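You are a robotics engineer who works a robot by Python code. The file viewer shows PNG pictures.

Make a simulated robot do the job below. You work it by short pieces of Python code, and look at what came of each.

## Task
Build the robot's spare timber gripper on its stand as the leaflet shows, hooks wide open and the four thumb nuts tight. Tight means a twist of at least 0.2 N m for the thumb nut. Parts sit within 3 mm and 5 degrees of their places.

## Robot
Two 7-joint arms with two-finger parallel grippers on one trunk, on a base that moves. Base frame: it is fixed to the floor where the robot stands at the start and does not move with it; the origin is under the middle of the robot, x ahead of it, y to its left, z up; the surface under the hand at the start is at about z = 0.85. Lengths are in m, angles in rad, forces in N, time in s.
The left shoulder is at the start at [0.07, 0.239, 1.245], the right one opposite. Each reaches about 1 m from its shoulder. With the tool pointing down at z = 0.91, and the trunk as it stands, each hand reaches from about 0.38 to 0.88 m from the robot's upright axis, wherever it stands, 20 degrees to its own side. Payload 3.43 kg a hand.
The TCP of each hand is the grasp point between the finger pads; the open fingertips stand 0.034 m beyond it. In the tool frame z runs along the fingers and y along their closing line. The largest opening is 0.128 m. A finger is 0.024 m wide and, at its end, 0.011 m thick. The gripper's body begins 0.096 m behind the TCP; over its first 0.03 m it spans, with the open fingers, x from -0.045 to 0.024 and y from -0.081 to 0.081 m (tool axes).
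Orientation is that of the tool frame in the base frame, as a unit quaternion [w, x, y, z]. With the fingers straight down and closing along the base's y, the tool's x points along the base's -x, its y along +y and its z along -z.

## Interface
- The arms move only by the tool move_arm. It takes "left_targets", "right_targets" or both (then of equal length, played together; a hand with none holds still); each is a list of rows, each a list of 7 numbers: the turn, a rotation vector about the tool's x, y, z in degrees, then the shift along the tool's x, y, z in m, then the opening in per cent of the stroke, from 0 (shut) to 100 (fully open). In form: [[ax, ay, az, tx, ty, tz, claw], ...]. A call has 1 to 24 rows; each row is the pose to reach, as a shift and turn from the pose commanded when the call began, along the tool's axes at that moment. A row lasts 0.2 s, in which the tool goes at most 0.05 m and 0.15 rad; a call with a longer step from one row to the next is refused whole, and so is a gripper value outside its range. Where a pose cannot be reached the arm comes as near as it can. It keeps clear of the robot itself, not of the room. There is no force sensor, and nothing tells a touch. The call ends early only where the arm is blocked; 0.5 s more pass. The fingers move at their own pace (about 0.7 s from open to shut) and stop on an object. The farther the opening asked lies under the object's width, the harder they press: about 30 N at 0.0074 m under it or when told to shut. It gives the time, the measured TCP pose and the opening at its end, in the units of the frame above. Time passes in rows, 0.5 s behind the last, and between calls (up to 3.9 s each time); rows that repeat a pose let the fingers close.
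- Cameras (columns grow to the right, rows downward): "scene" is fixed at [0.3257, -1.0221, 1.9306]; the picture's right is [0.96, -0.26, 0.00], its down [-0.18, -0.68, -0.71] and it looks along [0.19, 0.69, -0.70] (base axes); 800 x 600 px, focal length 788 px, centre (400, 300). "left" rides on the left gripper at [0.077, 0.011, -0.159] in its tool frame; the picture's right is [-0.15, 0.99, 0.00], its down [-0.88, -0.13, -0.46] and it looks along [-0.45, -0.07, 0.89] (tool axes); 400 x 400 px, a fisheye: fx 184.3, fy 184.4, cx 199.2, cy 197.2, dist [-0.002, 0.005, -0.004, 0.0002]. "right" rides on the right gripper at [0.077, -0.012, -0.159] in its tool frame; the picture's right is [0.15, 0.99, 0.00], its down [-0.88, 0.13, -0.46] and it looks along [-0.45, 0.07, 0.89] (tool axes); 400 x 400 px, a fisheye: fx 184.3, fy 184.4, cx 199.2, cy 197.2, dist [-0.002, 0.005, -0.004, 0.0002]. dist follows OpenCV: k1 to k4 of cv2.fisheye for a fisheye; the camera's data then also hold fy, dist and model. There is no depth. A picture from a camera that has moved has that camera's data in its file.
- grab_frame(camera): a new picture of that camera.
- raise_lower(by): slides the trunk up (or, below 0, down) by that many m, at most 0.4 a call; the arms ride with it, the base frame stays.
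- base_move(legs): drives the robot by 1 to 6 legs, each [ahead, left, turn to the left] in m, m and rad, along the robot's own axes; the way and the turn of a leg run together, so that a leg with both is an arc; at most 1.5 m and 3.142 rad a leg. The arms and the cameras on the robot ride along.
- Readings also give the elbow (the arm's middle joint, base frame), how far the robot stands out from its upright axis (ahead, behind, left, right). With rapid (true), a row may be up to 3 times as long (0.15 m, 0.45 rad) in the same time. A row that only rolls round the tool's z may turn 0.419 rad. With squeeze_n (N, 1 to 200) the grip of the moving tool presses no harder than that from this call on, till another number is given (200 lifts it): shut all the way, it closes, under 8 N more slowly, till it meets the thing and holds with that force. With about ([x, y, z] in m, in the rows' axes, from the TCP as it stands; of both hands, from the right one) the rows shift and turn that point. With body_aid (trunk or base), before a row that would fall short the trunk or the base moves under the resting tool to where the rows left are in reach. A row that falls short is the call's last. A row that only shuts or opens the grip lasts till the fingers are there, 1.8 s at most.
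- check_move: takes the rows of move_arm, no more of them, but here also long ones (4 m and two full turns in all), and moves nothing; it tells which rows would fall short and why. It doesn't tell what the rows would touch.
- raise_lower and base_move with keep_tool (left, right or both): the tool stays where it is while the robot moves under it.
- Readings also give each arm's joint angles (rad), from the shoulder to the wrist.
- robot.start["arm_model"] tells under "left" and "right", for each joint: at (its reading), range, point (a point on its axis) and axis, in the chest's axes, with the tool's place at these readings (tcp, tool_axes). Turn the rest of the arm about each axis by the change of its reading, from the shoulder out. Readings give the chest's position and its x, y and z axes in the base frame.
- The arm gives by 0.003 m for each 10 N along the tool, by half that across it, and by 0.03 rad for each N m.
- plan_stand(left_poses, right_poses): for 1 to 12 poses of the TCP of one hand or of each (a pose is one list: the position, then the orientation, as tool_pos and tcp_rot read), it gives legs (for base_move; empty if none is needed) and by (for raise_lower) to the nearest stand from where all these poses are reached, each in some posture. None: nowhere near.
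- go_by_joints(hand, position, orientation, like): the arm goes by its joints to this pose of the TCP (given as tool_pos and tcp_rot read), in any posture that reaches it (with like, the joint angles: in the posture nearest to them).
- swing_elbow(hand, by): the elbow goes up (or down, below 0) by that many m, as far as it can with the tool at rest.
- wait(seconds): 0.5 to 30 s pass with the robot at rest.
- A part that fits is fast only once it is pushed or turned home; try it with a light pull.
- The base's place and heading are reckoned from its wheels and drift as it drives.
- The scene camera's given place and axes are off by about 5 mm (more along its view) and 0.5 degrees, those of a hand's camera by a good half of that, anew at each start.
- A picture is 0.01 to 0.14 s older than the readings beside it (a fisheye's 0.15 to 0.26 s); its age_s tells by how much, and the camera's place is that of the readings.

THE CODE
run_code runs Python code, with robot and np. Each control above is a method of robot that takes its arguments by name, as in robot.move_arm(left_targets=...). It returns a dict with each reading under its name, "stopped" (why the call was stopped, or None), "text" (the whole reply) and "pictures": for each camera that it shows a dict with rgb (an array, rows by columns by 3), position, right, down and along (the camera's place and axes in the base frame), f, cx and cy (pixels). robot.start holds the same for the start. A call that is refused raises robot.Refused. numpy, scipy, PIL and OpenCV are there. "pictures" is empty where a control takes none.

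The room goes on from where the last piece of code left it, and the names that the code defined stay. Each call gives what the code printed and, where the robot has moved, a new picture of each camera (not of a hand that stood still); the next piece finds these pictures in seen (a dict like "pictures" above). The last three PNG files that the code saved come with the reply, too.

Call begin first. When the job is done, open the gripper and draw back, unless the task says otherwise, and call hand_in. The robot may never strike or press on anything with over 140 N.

Request:
begin()

```text
The code runs in /workdir/runs/start0.
time: 0.0
left_tool_pos: [0.5438, 0.1331, 1.1752]
left_tcp_rot: [0.001, -0.001, 1.0, 0.001]
left_grip_width: 0.128
left_joint angles: [1.869, 0.585, -1.501, 1.883, 1.878, -1.712, 1.33]
left_elbow: [0.4266, 0.4498, 1.3576]
right_tool_pos: [0.4542, -0.2578, 1.1695]
right_tcp_rot: [-0.001, 0.001, 1.0, -0.001]
right_grip_width: 0.128
right_joint angles: [1.548, 0.867, -1.012, 2.201, -1.246, 2.009, -1.738]
right_elbow: [0.3704, -0.551, 1.2561]
trunk travel left (down, up): [-0.725, 0.215]
robot x, y, heading: [-0.002, 0.0008, 0.003]
stands out: [0.59, 0.299, 0.517, 0.63]
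chest position: [0.0044, 0.0003, 1.245]
chest axes: [[1.0, 0.0, -0.004], [0.0, 1.0, 0.0005], [0.004, -0.0005, 1.0]]
at 0 s; pictures: scene, right, left
```

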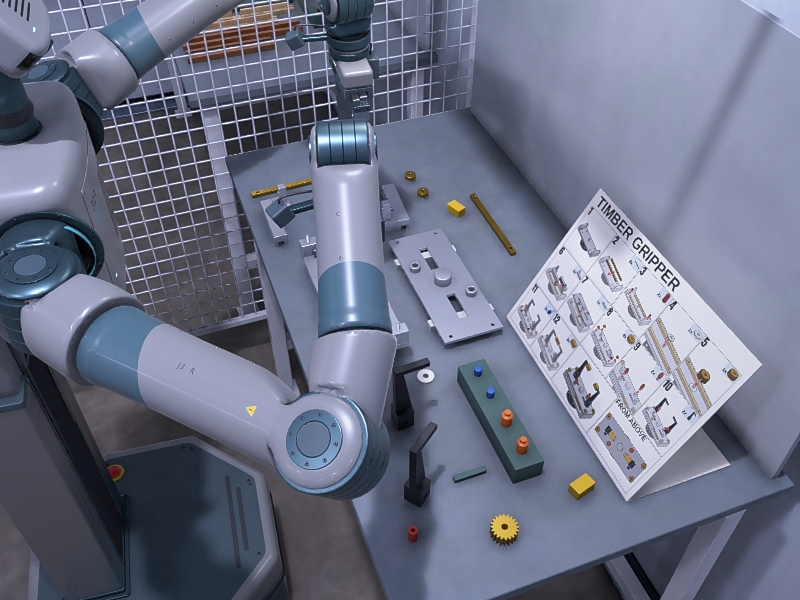

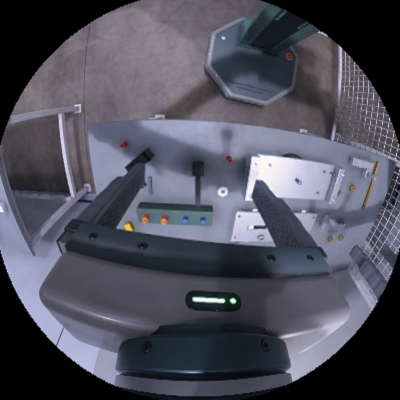

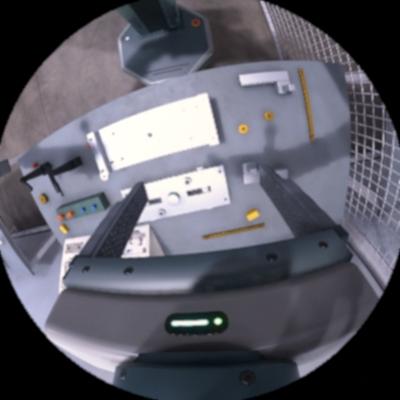

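```python
import numpy as np, cv2, os
from PIL import Image
print(robot.start.keys())
for k,v in robot.start.items():
    if k!='pictures' and k!='text': print(k,v)
for c,p in robot.start['pictures'].items():
    print(c,{k:(v if k!='rgb' else v.shape) for k,v in p.items()})
s=robot.start['pictures']['scene']['rgb']
Image.fromarray(s[170:520,490:780]).resize((290*4,350*4),Image.LANCZOS).save('a.png')
print(os.getcwd(), os.listdir('.'))
```

```text
dict_keys(['stopped', 'text', 'time', 'left_tool_pos', 'left_tcp_rot', 'left_grip_width', 'left_joint angles', 'left_elbow', 'right_tool_pos', 'right_tcp_rot', 'right_grip_width', 'right_joint angles', 'right_elbow', 'trunk travel left (down, up)', 'robot x, y, heading', 'stands out', 'chest position', 'chest axes', 'pictures', 'arm_model'])
stopped None
time 0.0
left_tool_pos [0.5438, 0.1331, 1.1752]
left_tcp_rot [0.001, -0.001, 1.0, 0.001]
left_grip_width 0.128
left_joint angles [1.869, 0.585, -1.501, 1.883, 1.878, -1.712, 1.33]
left_elbow [0.4266, 0.4498, 1.3576]
right_tool_pos [0.4542, -0.2578, 1.1695]
right_tcp_rot [-0.001, 0.001, 1.0, -0.001]
right_grip_width 0.128
right_joint angles [1.548, 0.867, -1.012, 2.201, -1.246, 2.009, -1.738]
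right_elbow [0.3704, -0.551, 1.2561]
trunk travel left (down, up) [-0.725, 0.215]
robot x, y, heading [-0.002, 0.0008, 0.003]
stands out [0.59, 0.299, 0.517, 0.63]
chest position [0.0044, 0.0003, 1.245]
chest axes [[1.0, 0.0, -0.004], [0.0, 1.0, 0.0005], [0.004, -0.0005, 1.0]]
arm_model {'left': {'at': [1.86837, 0.58521, -1.50168, 1.88286, 1.87832, -1.71182, 1.32942], 'range': [[-1.15192, 2.96706], [-0.40143, 2.56563], [-2.56563, 2.56563], [0.03491, 2.51327], [-2.86234, 2.86234], [-2.00713, 2.00713], [-3.00197, 3.00197]], 'point': [[0.065, 0.1639, 0.0005], [0.065, 0.2401, 0.0005], [0.1673, 0.3111, 0.0323], [0.4225, 0.4496, 0.114], [0.4778, 0.3549, 0.1394], [0.532, 0.135, 0.1721], [0.5324, 0.1349, 0.1172]], 'axis': [[0.0, -1.0, 0.0005], [-0.2971, 0.0005, 0.9548], [-0.796, -0.5525, -0.2474], [0.3329, -0.0581, -0.9412], [-0.2368, 0.961, -0.1431], [-0.9707, -0.2402, -0.0069], [-0.0073, 0.0008, 1.0]], 'slides': [False, False, False, False, False, False, False], 'tcp': [0.5337, 0.1348, -0.0638], 'tool_axes': [[-1.0, -0.0012, -0.0073], [-0.0012, 1.0, -0.0008], [0.0073, -0.0008, -1.0]]}, 'right': {'at': [1.54846, 0.86691, -1.01212, 2.20138, -1.24547, 2.00905, -1.73887], 'range': [[-1.15192, 2.96706], [-0.40143, 2.56563], [-2.56563, 2.56563], [0.03491, 2.51327], [-2.86234, 2.86234], [-2.00713, 2.00713], [-3.00197, 3.00197]], 'point': [[0.065, -0.1627, 0.0007], [0.065, -0.2388, 0.0007], [0.1482, -0.3368, -0.0007], [0.3636, -0.5475, 0.0127], [0.4093, -0.4608, 0.0681], [0.4433, -0.2565, 0.1654], [0.4437, -0.2565, 0.1104]], 'axis': [[0.0, -1.0, 0.0005], [-0.0184, -0.0005, -0.9998], [0.6471, -0.7624, -0.0115], [-0.3884, -0.3426, 0.8554], [0.1485, 0.8929, 0.425], [-0.9859, 0.1673, -0.007], [0.0071, -0.0004, -1.0]], 'slides': [False, False, False, False, False, False, False], 'tcp': [0.4449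, -0.2566, -0.0706], 'tool_axes': [[-1.0, 0.0, -0.0071], [0.0, 1.0, -0.0004], [0.0071, -0.0004, -1.0]]}}
scene {'position': array([ 0.3257, -1.0221,  1.9306]), 'right': array([ 0.9646, -0.2636,  0.    ]), 'down': array([-0.1847, -0.6762, -0.7132]), 'along': array([ 0.188,  0.688, -0.701]), 'f': 788.5, 'cx': 400.0, 'cy': 300.0, 'age_s': 0.025, 'rgb': (600, 800, 3)}
right {'position': array([ 0.3783, -0.2683,  1.3278]), 'right': array([-1.469e-01,  9.891e-01,  8.000e-04]), 'down': array([0.8803, 0.1304, 0.4562]), 'along': array([ 0.4511,  0.0677, -0.8898]), 'f': 184.3, 'cx': 199.2, 'cy': 197.2, 'fy': 184.4, 'dist': array([-0.002 ,  0.005 , -0.004 ,  0.0002]), 'model': 'fisheye', 'age_s': 0.2, 'rgb': (400, 400, 3)}
left {'position': array([0.4664, 0.1449, 1.3351]), 'right': array([ 1.459e-01,  9.893e-01, -8.000e-04]), 'down': array([ 0.8803, -0.1294,  0.4563]), 'along': array([ 0.4513, -0.0672, -0.8899]), 'f': 184.3, 'cx': 199.2, 'cy': 197.2, 'fy': 184.4, 'dist': array([-0.002 ,  0.005 , -0.004 ,  0.0002]), 'model': 'fisheye', 'age_s': 0.191, 'rgb': (400, 400, 3)}
/workdir/runs/start0 ['now.json', '.link', '.new', 'a.png', '.mark', '.shown', 'printed.txt', 'pics']
at 0 s; pictures: a.png
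```

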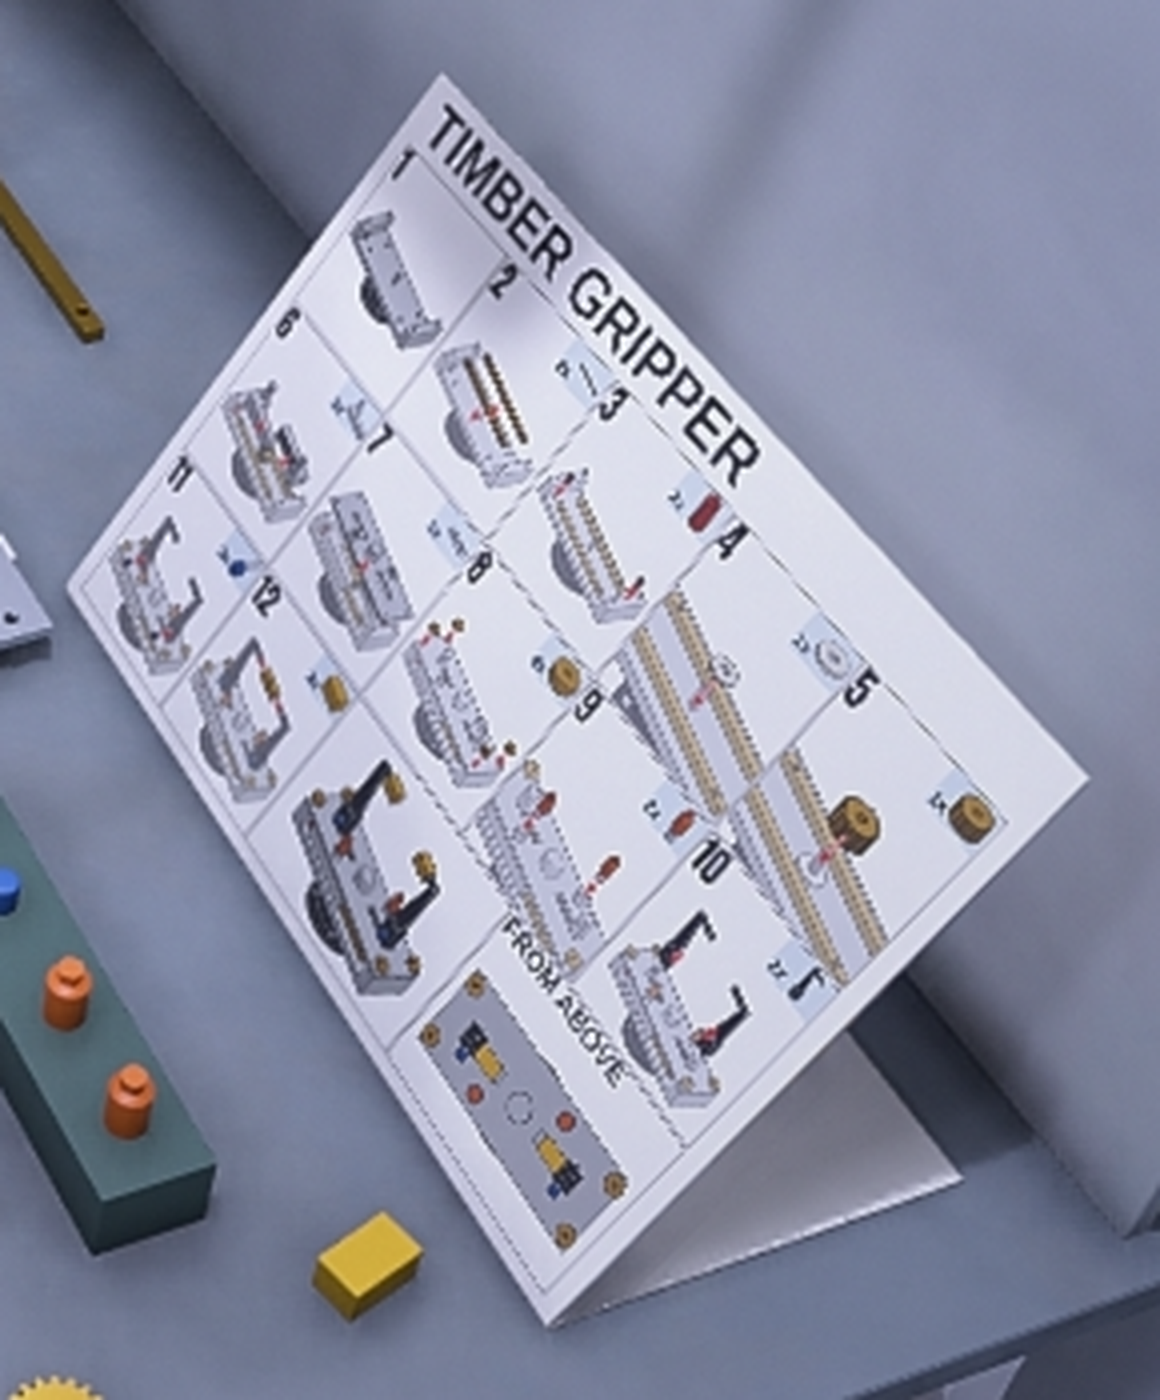

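```python
lib = r'''
import numpy as np, cv2, os, pickle
from PIL import Image, ImageDraw
from scipy.spatial.transform import Rotation as Rot
np.set_printoptions(precision=4, suppress=True, linewidth=150)
def q2R(q): return Rot.from_quat([q[1],q[2],q[3],q[0]]).as_matrix()
def R2q(R):
    q=Rot.from_matrix(R).as_quat(); return [float(q[3]),float(q[0]),float(q[1]),float(q[2])]
def Rz(d): return Rot.from_euler('z',d,degrees=True).as_matrix()
def Ry(d): return Rot.from_euler('y',d,degrees=True).as_matrix()
def Rx(d): return Rot.from_euler('x',d,degrees=True).as_matrix()
RD=np.array([[-1,0,0],[0,1,0],[0,0,-1.]])
def camR(p):
    M=np.array([p['right'],p['down'],p['along']],float).T
    u,s,vt=np.linalg.svd(M); return u@vt
def proj(p,P):
    P=np.asarray(P,float); sh=P.shape[:-1]; X=(P.reshape(-1,3)-p['position'])@camR(p)
    if p.get('model')=='fisheye':
        r=np.hypot(X[:,0],X[:,1]); th=np.arctan2(r,X[:,2]); k=p['dist']
        td=th*(1+k[0]*th**2+k[1]*th**4+k[2]*th**6+k[3]*th**8); s=td/np.maximum(r,1e-12)
        uv=np.c_[p['cx']+p['f']*X[:,0]*s,p['cy']+p['fy']*X[:,1]*s]
    else:
        uv=np.c_[p['cx']+p['f']*X[:,0]/X[:,2],p['cy']+p['f']*X[:,1]/X[:,2]]
    return uv.reshape(sh+(2,))
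def ray(p,uv):
    u,v=uv
    if p.get('model')=='fisheye':
        x=(u-p['cx'])/p['f']; y=(v-p['cy'])/p['fy']; td=np.hypot(x,y); th=td; k=p['dist']
        for i in range(10): th=td/(1+k[0]*th**2+k[1]*th**4+k[2]*th**6+k[3]*th**8)
        s=np.sin(th)/max(td,1e-12); d=np.array([x*s,y*s,np.cos(th)])
    else:
        d=np.array([(u-p['cx'])/p['f'],(v-p['cy'])/p['f'],1]); d/=np.linalg.norm(d)
    return camR(p)@d
def onz(p,uv,z):
    d=ray(p,uv); o=np.array(p['position']); return o+d*(z-o[2])/d[2]
def tri(obs):
    A=np.zeros((3,3)); b=np.zeros(3)
    for p,uv in obs:
        d=ray(p,uv); M=np.eye(3)-np.outer(d,d); A+=M; b+=M@p['position']
    X=np.linalg.solve(A,b)
    return X,[np.round(proj(p,X)-np.array(uv),1).tolist() for p,uv in obs]
def plane_view(p,o,ex,ey,w,h,res):
    xs=(np.arange(int(round(w/res)))+.5)*res; ys=(np.arange(int(round(h/res)))+.5)*res
    P=np.array(o)+xs[None,:,None]*np.array(ex)+ys[:,None,None]*np.array(ey)
    uv=proj(p,P).astype(np.float32)
    return cv2.remap(p['rgb'],uv[...,0],uv[...,1],cv2.INTER_CUBIC)
def save(im,n): Image.fromarray(np.ascontiguousarray(im)).save(n)
def crop(p,x0,y0,x1,y1,s,n=None,grid=0):
    im=p['rgb'] if isinstance(p,dict) else p
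    a=np.array(Image.fromarray(im[y0:y1,x0:x1]).resize(((x1-x0)*s,(y1-y0)*s),Image.BICUBIC))
    if grid:
        for x in range(-(-x0//grid)*grid,x1,grid):
            X=int((x-x0+.5)*s); cv2.line(a,(X,0),(X,8),(255,255,0),1); cv2.putText(a,str(x),(X-12,20),0,0.4,(255,255,0),1)
        for y in range(-(-y0//grid)*grid,y1,grid):
            Y=int((y-y0+.5)*s); cv2.line(a,(0,Y),(8,Y),(255,255,0),1); cv2.putText(a,str(y),(10,Y+4),0,0.4,(255,255,0),1)
    if n: save(a,n)
    return a
'''
open('lib.py','w').write(lib); exec(lib)
S0=robot.start['pictures']
sc=S0['scene']
for n,uv in dict(BR=(627,501),BL=(507,317),gear=(505,530),red=(412,540),pad=(582,490),t0=(470,108),t1=(226,157),t2=(793,483),back=(730,464)).items(): print(n,onz(sc,uv,0.85))
crop(sc,220,130,560,400,4,'a.png',20)
crop(sc,360,330,640,580,4,'b.png',20)
crop(S0['left'],0,40,400,300,3,'c.png',20)
```

```text
BR [ 0.8381 -0.4838  0.85  ]
BL [ 0.8008 -0.0602  0.85  ]
gear [ 0.6378 -0.4805  0.85  ]
red [ 0.4981 -0.4593  0.85  ]
pad [ 0.779  -0.4474  0.85  ]
t0 [0.9786 0.6772 0.85  ]
t1 [0.342  0.6202 0.85  ]
t2 [ 1.1063 -0.5237  0.85  ]
back [ 1.0297 -0.4661  0.85  ]
at 0 s; pictures: a.png, b.png, c.png
```

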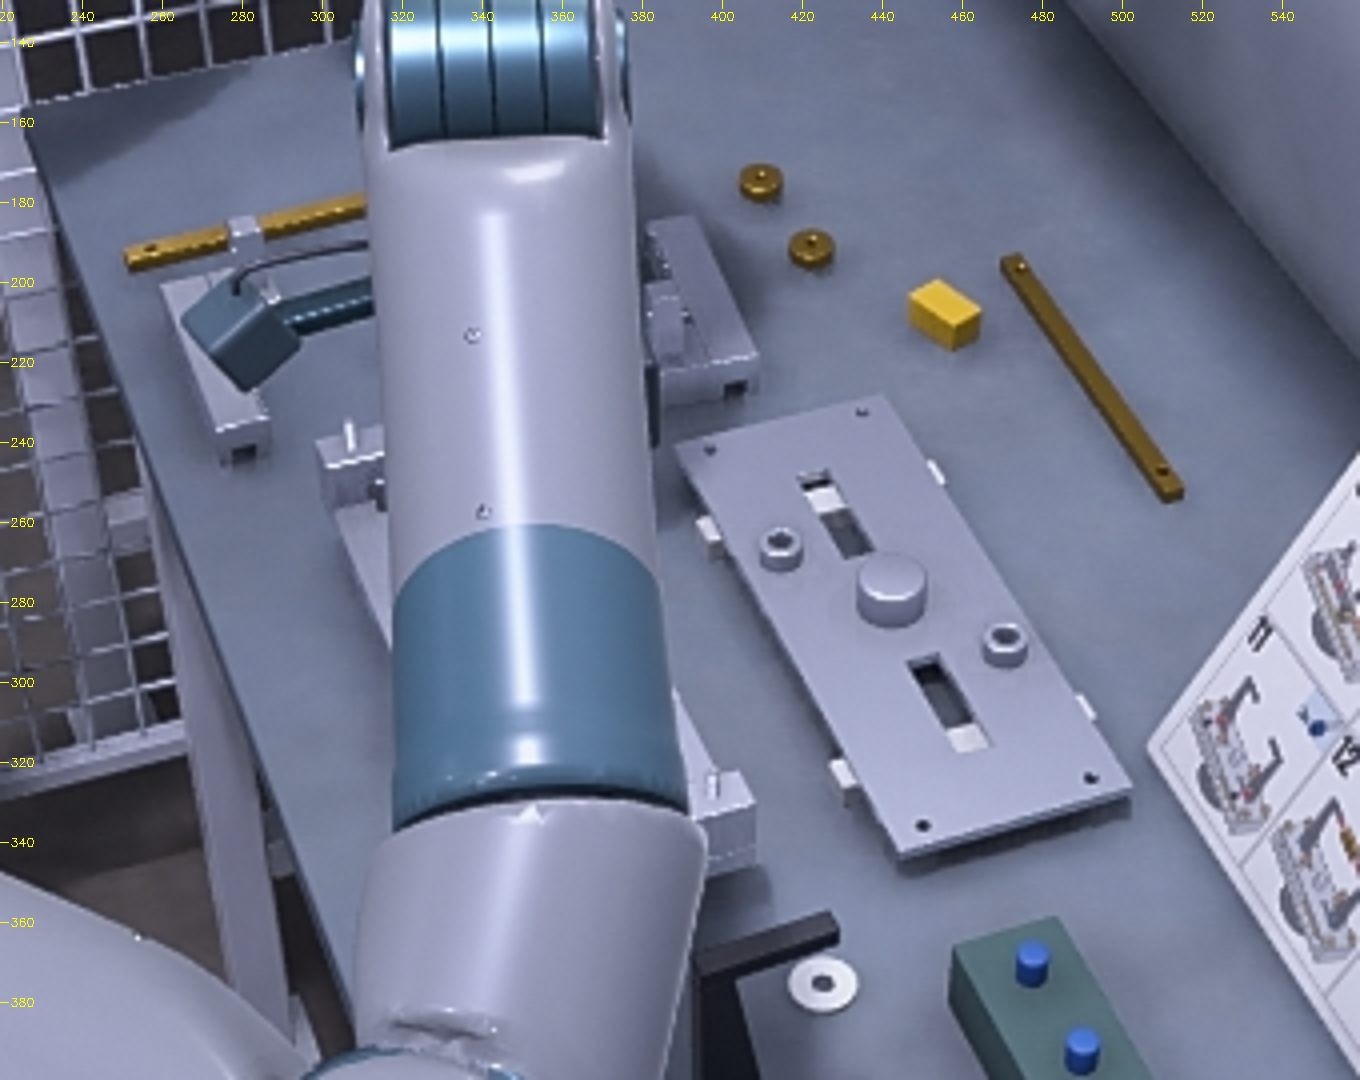

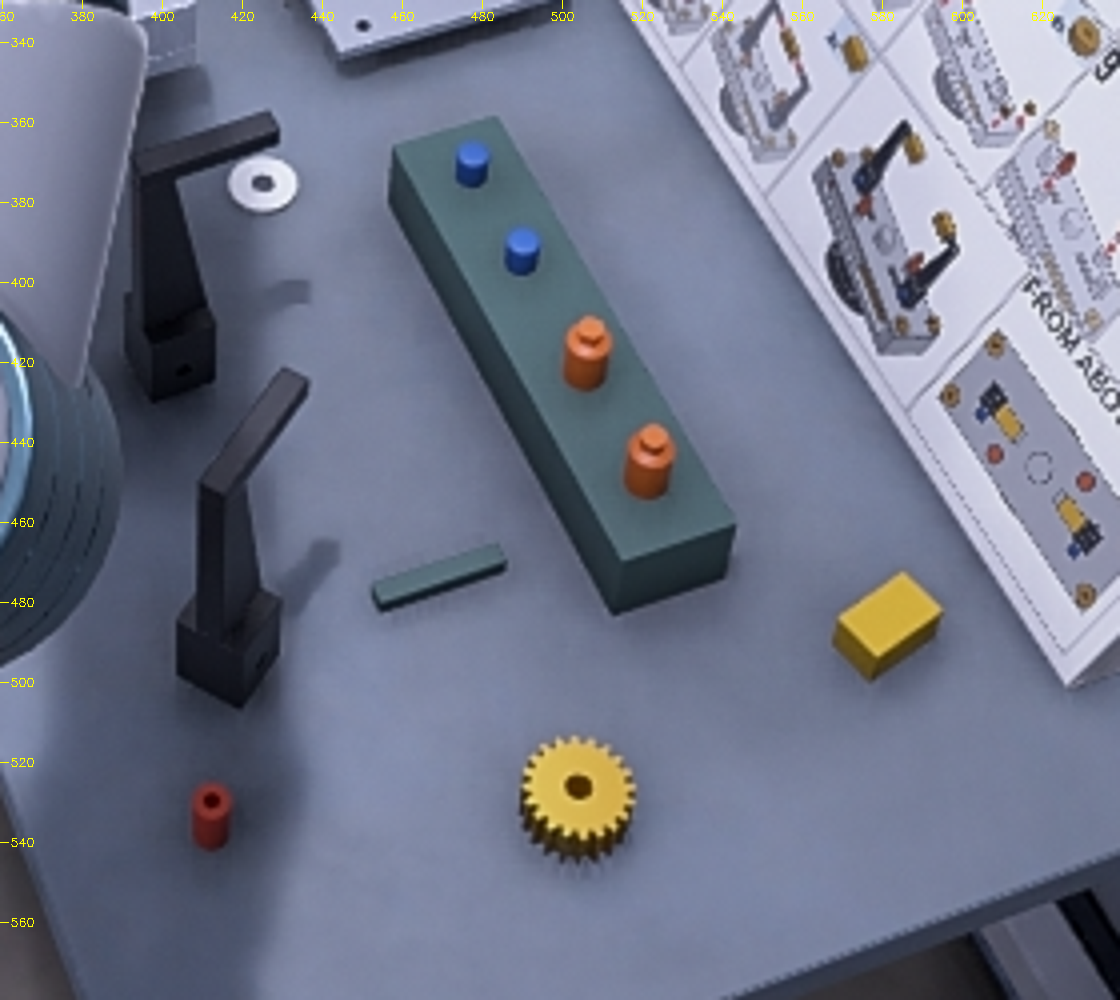

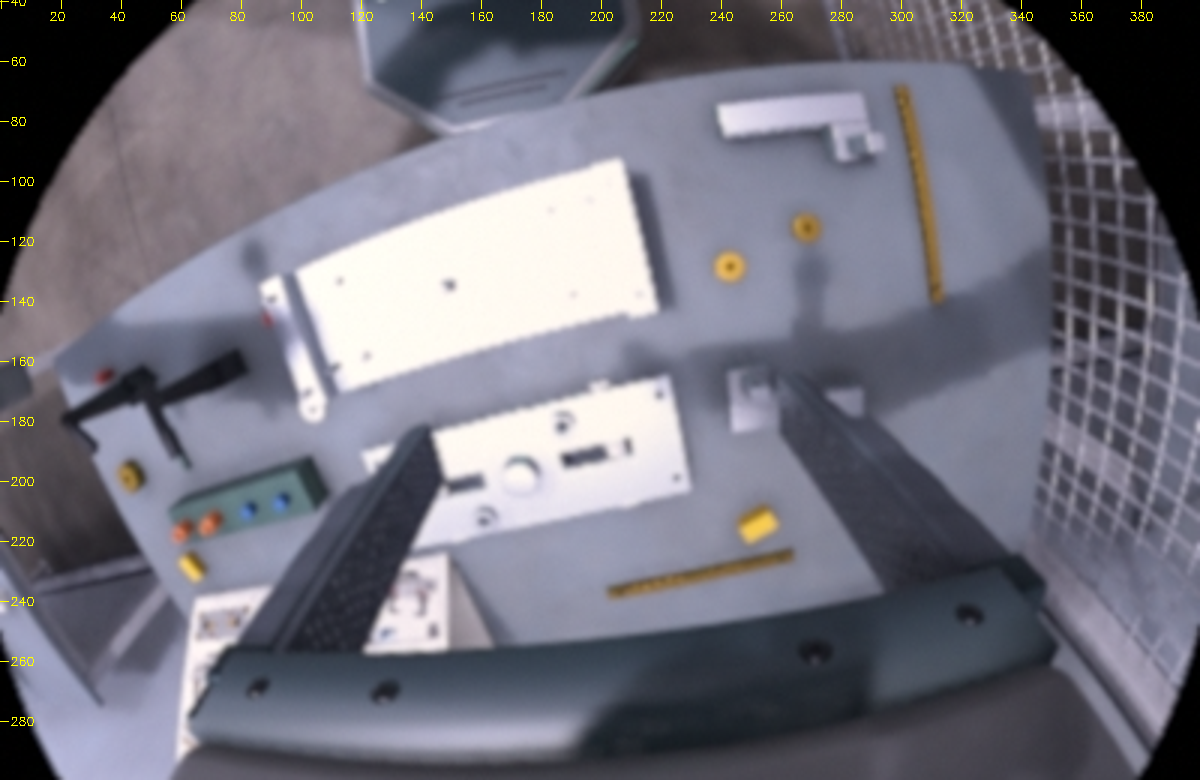

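```python
from scipy.optimize import least_squares
def leaf(x):
    o=np.array([x[0],x[1],0.852]); a=x[2]; t=x[3]; w=x[4]; h=x[5]
    ex=np.array([np.sin(a),-np.cos(a),0]); n=np.array([np.cos(a),np.sin(a),0]); up=np.cos(t)*n+np.sin(t)*np.array([0,0,1])
    return np.array([o,o+w*ex,o+w*ex+h*up,o+h*up]),ex,up
uvs=np.array([(506.3,316),(627,501),(762,364),(600.5,187.8)])
r=least_squares(lambda x:(proj(sc,leaf(x)[0])-uvs).ravel(),[0.8,-0.06,0.08,0.9,0.42,0.3]); print(r.x,r.fun,np.degrees(r.x[2:4]))
LC,Lex,Lup=leaf(r.x); print(LC)
im=plane_view(sc,LC[3],Lex,-Lup,r.x[4],r.x[5],0.0003); save(im,'a.png')
lib2=r'''
ST={}
def upd(r):
    for k,v in r.items():
        if k not in('pictures','text','arm_model'): ST[k]=v
    return r
def pose(h): return np.array(ST[h+'_tool_pos'],float), q2R(ST[h+'_tcp_rot'])
def grip(h): return ST[h+'_grip_width']
def show(h=None):
    for hh in ([h] if h else ['left','right']):
        p,R=pose(hh); e=Rot.from_matrix(R@RD.T).as_euler('xyz',degrees=True)
        print(hh,p,'rpy',np.round(e,2),'w',grip(hh),'q',ST[hh+'_joint angles'],'elb',ST[hh+'_elbow'],'stop',ST['stopped'],'t',ST['time'])
'''
open('lib2.py','w').write(lib2); exec(lib2); upd(robot.start); show()
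import inspect
print([m for m in dir(robot) if not m.startswith('_')])
r=robot.check_move(right_targets=[[0,0,0,0,0,-0.05,100]]); print(r)
```

```text
[ 0.7998 -0.0592  0.0871  1.0472  0.4271  0.3033] [ 0.151  -0.006  -0.1375 -0.0238  0.1338 -0.0069 -0.1525  0.0407] [ 4.993  59.9984]
[[ 0.7998 -0.0592  0.852 ]
 [ 0.837  -0.4847  0.852 ]
 [ 0.9881 -0.4715  1.1147]
 [ 0.9509 -0.046   1.1147]]
left [0.5438 0.1331 1.1752] rpy [ 0.11 -0.11  0.11] w 0.128 q [1.869, 0.585, -1.501, 1.883, 1.878, -1.712, 1.33] elb [0.4266, 0.4498, 1.3576] stop None t 0.0
right [ 0.4542 -0.2578  1.1695] rpy [-0.11  0.11 -0.11] w 0.128 q [1.548, 0.867, -1.012, 2.201, -1.246, 2.009, -1.738] elb [0.3704, -0.551, 1.2561] stop None t 0.0
['Refused', 'start']
{'stopped': None, 'text': 'every row is in reach', 'every row is in reach': '', 'pictures': {}}
at 0 s; pictures: scene, a.png
```

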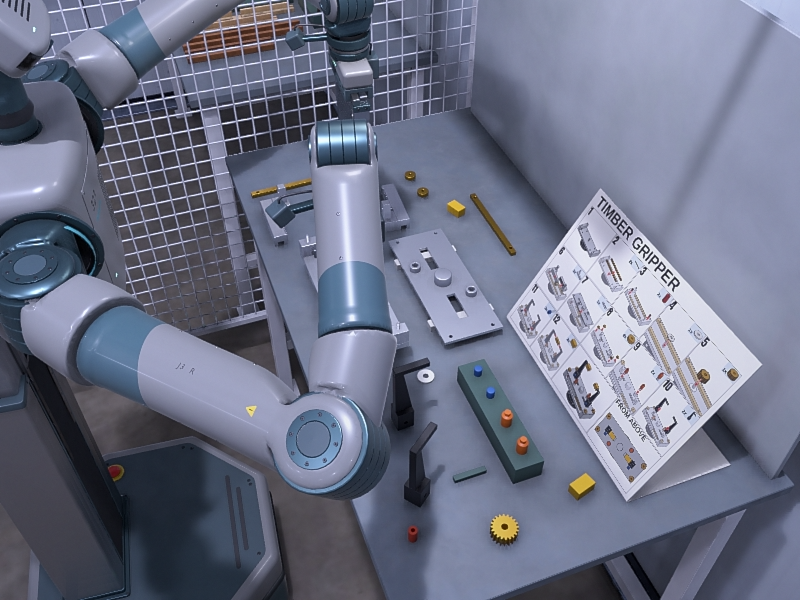

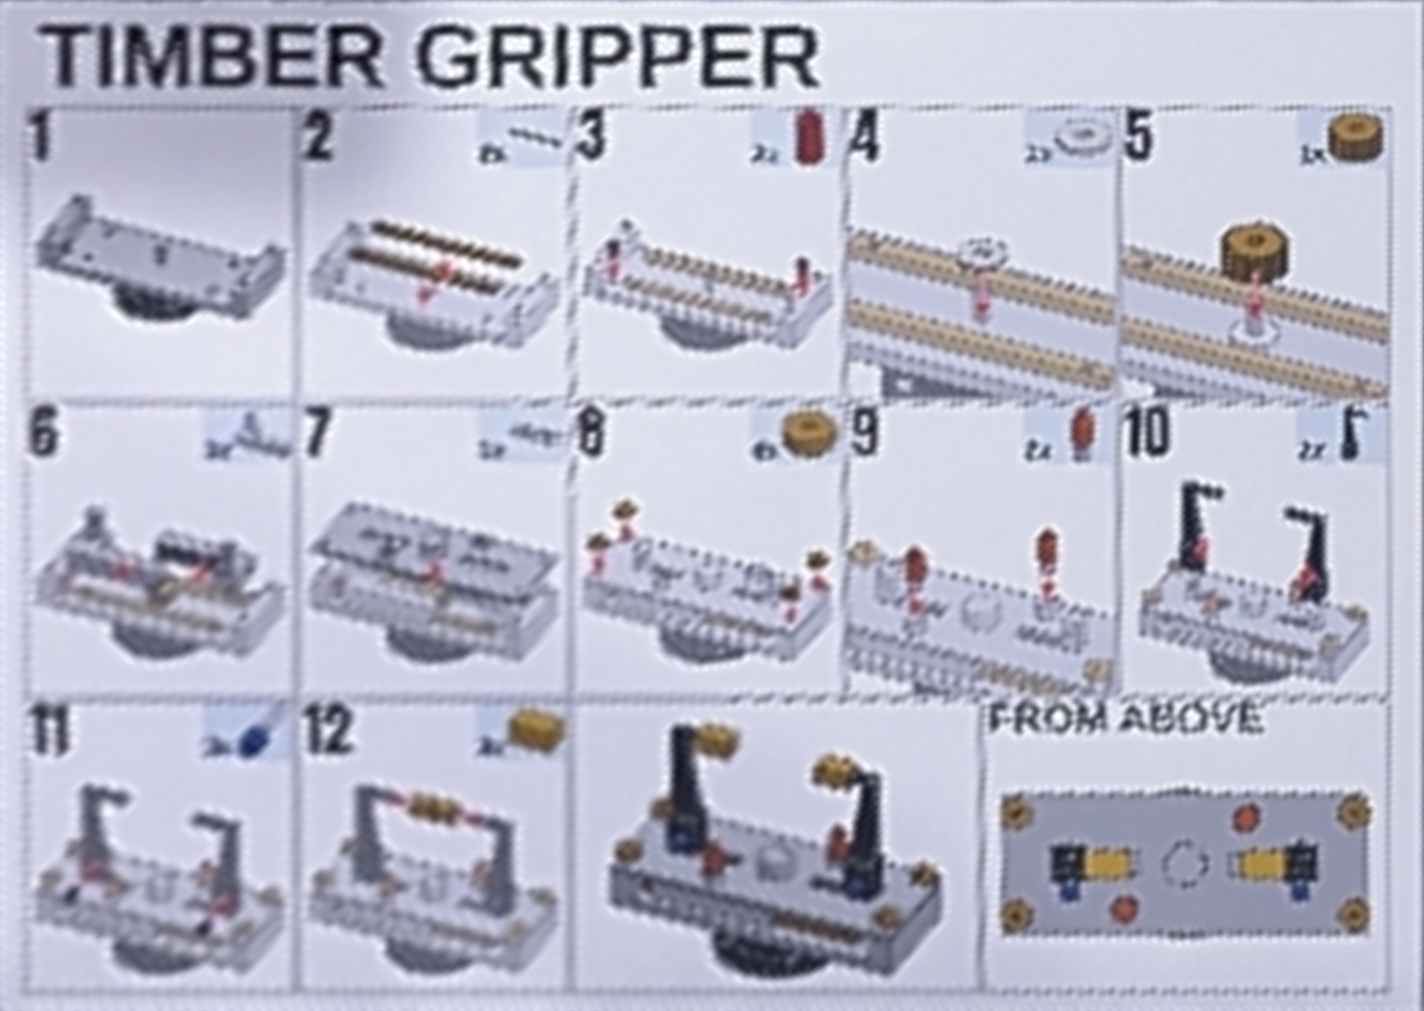

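```python
import time,datetime
lib3=r'''
CMD={}
def sync(h): CMD[h]=pose(h)
def rows_to(h,wps,step=0.03,astep=0.11,base=None):
    # wps: list of (p,R,g) in base frame ; returns list of abs poses
    p0,R0=base or CMD[h]; out=[]; g0=GR[h]
    for (p,R,g) in wps:
        p=np.array(p,float); rv=Rot.from_matrix(R0.T@R).as_rotvec()
        n=max(1,int(np.ceil(max(np.linalg.norm(p-p0)/step,np.linalg.norm(rv)/astep)-1e-9)))
        for i in range(1,n+1):
            out.append((p0+(p-p0)*i/n,R0@Rot.from_rotvec(rv*i/n).as_matrix(),g))
        p0,R0=p,R
    return out
GR={'left':100,'right':100}
def rel(h,seq):
    p0,R0=CMD[h]
    return [list(map(float,np.r_[np.degrees(Rot.from_matrix(R0.T@R).as_rotvec()),R0.T@(p-p0),g])) for p,R,g in seq]
LAST={}
def play(h,seq,**kw):
    for i in range(0,len(seq),24):
        s=seq[i:i+24]
        r=upd(robot.move_arm(**{h+'_targets':rel(h,s)},**kw)); LAST['r']=r
        GR[h]=s[-1][2]
        if r['stopped']:
            print('STOPPED',r['stopped']); sync(h); return False
        CMD[h]=(s[-1][0].copy(),s[-1][1].copy())
    return True
def err(h):
    p,R=pose(h); pc,Rc=CMD[h]
    return (p-pc), Rot.from_matrix(R@Rc.T).as_rotvec()
def perr(h,tag=''):
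    e,a=err(h); print(tag,h,'pos',pose(h)[0],'dev mm',np.round(e*1000,1),'deg',np.round(np.degrees(a),2),'w',grip(h))
def mv(h,p=None,R=None,g=None,step=0.03,astep=0.11,hold=0,**kw):
    p=CMD[h][0] if p is None else np.array(p,float); R=CMD[h][1] if R is None else R; g=GR[h] if g is None else g
    seq=rows_to(h,[(p,R,g)],step,astep); seq+=[seq[-1]]*hold
    return play(h,seq,**kw)
def mvr(h,d,**kw): return mv(h,CMD[h][0]+np.array(d,float),**kw)
def chk(h,wps):
    seq=[(np.array(p,float),R,100) for p,R in wps]
    return robot.check_move(**{h+'_targets':rel(h,seq)})['text']
def W(w): return float(np.clip(w/0.128*100,0,100))
PICS={}
def snap(c,name=None):
    r=robot.grab_frame(camera=c); p=r['pictures'][c]
    if 'time' in r: upd(r)
    if c!='scene': p['tool']=pose(c); p['w']=grip(c); p['q']=ST[c+'_joint angles']
    p['cam']=c
    if name: PICS[name]=p
    return p
'''
open('lib3.py','w').write(lib3); exec(lib3); sync('left'); sync('right')
r=robot.grab_frame(camera='right'); print(r.keys(), r['text'])
Rl=Rz(5)@Ry(-20)@Rz(180)@RD; print(Rl)
for a in (90,-90):
  print(chk('right',[([0.6,-0.27,1.17],Rz(a)@RD),([0.6,-0.27,1.17],Rz(a*1.99)@RD),([0.7,-0.27,1.1],Rl),([0.85,-0.1,1.0],Rl),([0.85,-0.42,1.0],Rl)]))
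```

```text
dict_keys(['stopped', 'text', 'taken', 'pictures']) taken
[[ 0.9361  0.0872  0.3407]
 [ 0.0819 -0.9962  0.0298]
 [ 0.342  -0.     -0.9397]]
right hand would fall short: row 1, 2, 3 (row 1: joint 6, 7 at its end (1 is at the shoulder); short by 0.053 m and 0.576 rad; another posture of the arm reaches the last pose; with body_aid the robot looks for a place from which the rows are in reach)
every row is in reach
at 0 s; pictures: scene
```

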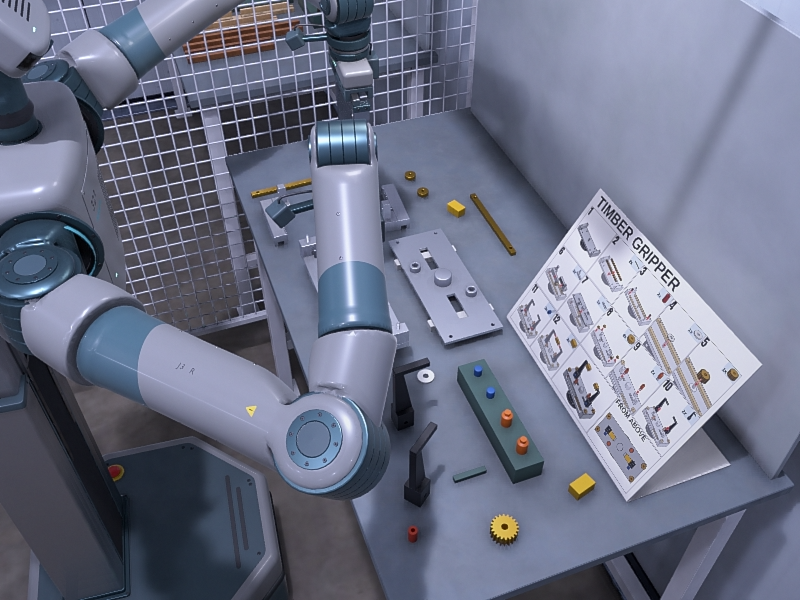

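```python
Ln=np.cross(Lex,Lup); print(Ln)
h='right'
ok=mv(h,[0.58,-0.27,1.17],Rz(-90)@RD); perr(h)
ok=mv(h,[0.62,-0.27,1.17],Rz(-179)@RD); perr(h)
ok=mv(h,[0.68,-0.27,1.10],Rl); perr(h); show(h)
def leafpt(u,s,d): return LC[0]+u*Lex+s*Lup+d*Ln
print(leafpt(0.21,0.12,0.08))
ok=mv(h,leafpt(0.21,0.12,0.08),Rl); perr(h); show(h)
p=snap('right','leaf0')
save(plane_view(p,LC[3],Lex,-Lup,0.427,0.303,0.0003),'a.png')
```

```text
[-0.8627 -0.0754  0.5   ]
 right pos [ 0.5783 -0.2712  1.1708] dev mm [-1.7 -1.2  0.8] deg [-0.    0.16  0.16] w 0.128
 right pos [ 0.6183 -0.2683  1.1724] dev mm [-1.7  1.7  2.4] deg [0.11 0.   0.15] w 0.128
 right pos [ 0.6795 -0.2698  1.1025] dev mm [-0.5  0.2  2.5] deg [ 0.03 -0.17  0.12] w 0.128
right [ 0.6795 -0.2698  1.1025] rpy [  -0.02   20.17 -174.88] w 0.128 q [1.81, 0.833, -1.695, 1.806, -1.681, 1.363, 0.902] elb [0.3746, -0.5325, 1.3156] stop None t 9.1
[ 0.8089 -0.2692  0.9959]
 right pos [ 0.808  -0.2713  0.999 ] dev mm [-0.9 -2.1  3.1] deg [-0.05  0.06 -0.12] w 0.128
right [ 0.808  -0.2713  0.999 ] rpy [   0.05   19.94 -175.1 ] w 0.128 q [1.62, 0.614, -1.724, 1.292, -1.705, 1.169, 0.635] elb [0.437, -0.4603, 1.258] stop None t 10.9
at 11 s; pictures: scene, right, a.png
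```

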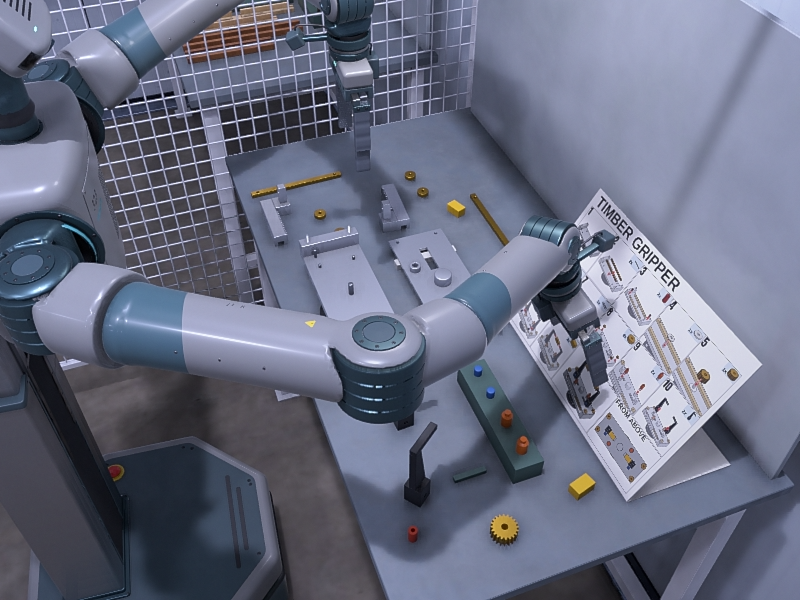

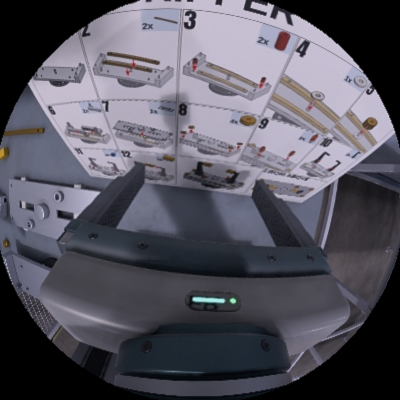

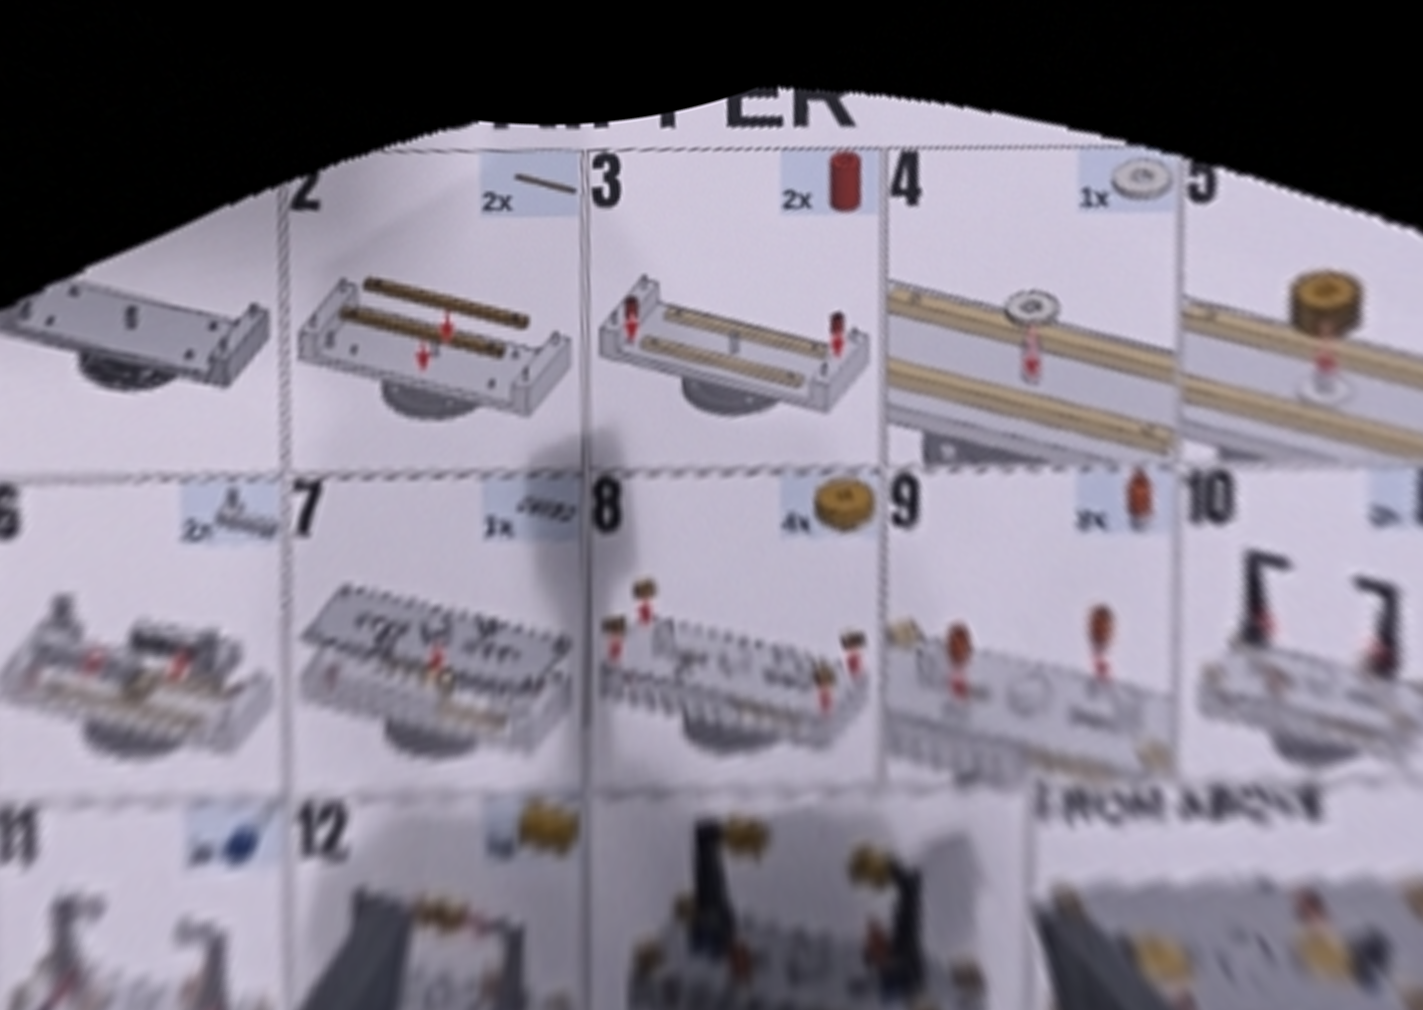

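```python
k=0.42/0.4271
LC=sc['position']+(LC-sc['position'])*k; print(LC)
a=plane_view(p,LC[3],Lex,-Lup,0.42,0.297,0.0003); b=plane_view(sc,LC[3],Lex,-Lup,0.42,0.297,0.0003)
save((a*0.5+b*0.5).astype(np.uint8),'a.png')
```

```text
[[ 0.7919 -0.0752  0.8699]
 [ 0.8285 -0.4937  0.8699]
 [ 0.9771 -0.4807  1.1282]
 [ 0.9405 -0.0623  1.1282]]
at 11 s; pictures: a.png
```

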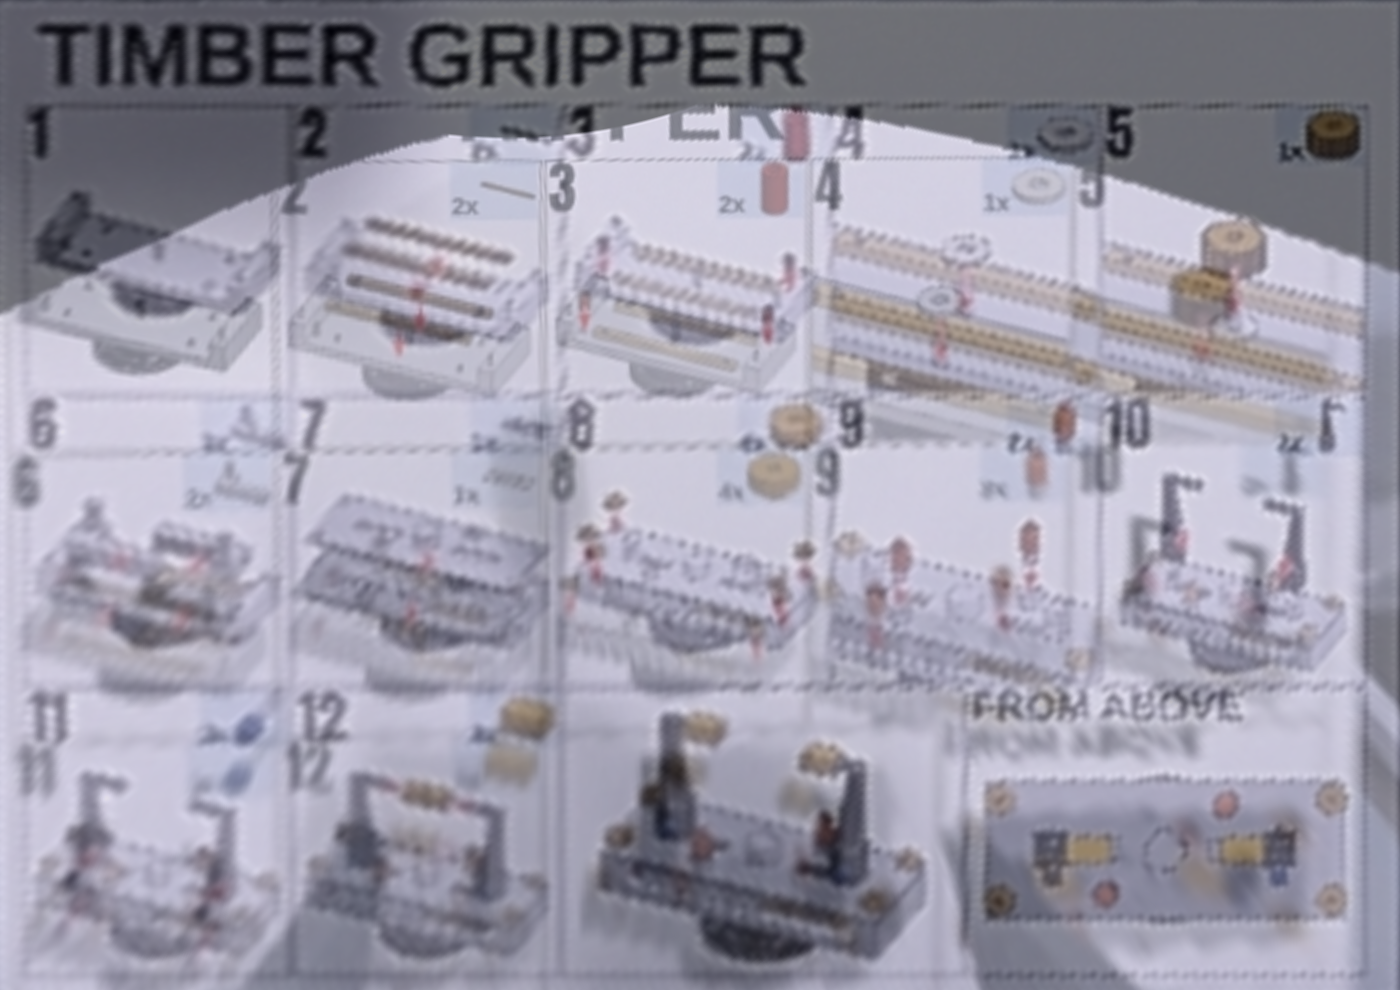

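```python
LC=LC-0.016*Lup-0.005*Lex
def panel(p,r,c,wc=1,res=0.00015):
    return plane_view(p,LC[3]+Lex*(0.004+c*0.0806)-Lup*(0.028+r*0.087),Lex,-Lup,0.086*wc,0.092,res)
out=[]
for u in (0.06,0.13,0.21,0.29,0.37):
    mv(h,leafpt(u,0.11,0.062),Rl); p=snap('right','leafA%d'%(u*100)); out.append(p)
rowA=np.hstack([panel(out[i],0,i) for i in range(5)])
out=[]
for u in (0.37,0.29,0.21,0.13,0.06):
    mv(h,leafpt(u,0.05,0.062),Rl); p=snap('right','leafB%d'%(u*100)); out.append(p)
perr(h)
out=out[::-1]
rowB=np.hstack([panel(out[i],1,i) for i in range(5)])
w=rowA.shape[1]//5
save(rowA[:,:3*w],'a.png'); save(np.hstack([rowA[:,3*w:],rowB[:,:w]]),'b.png'); save(np.vstack([rowB[:,w:3*w],rowB[:,3*w:]]),'c.png')
```

```text
right pos [ 0.7607 -0.1299  0.9335] dev mm [0.5 3.3 3.1] deg [-0.05 -0.3  -0.  ] w 0.128
at 25 s; pictures: scene, right, a.png, b.png, c.png
```

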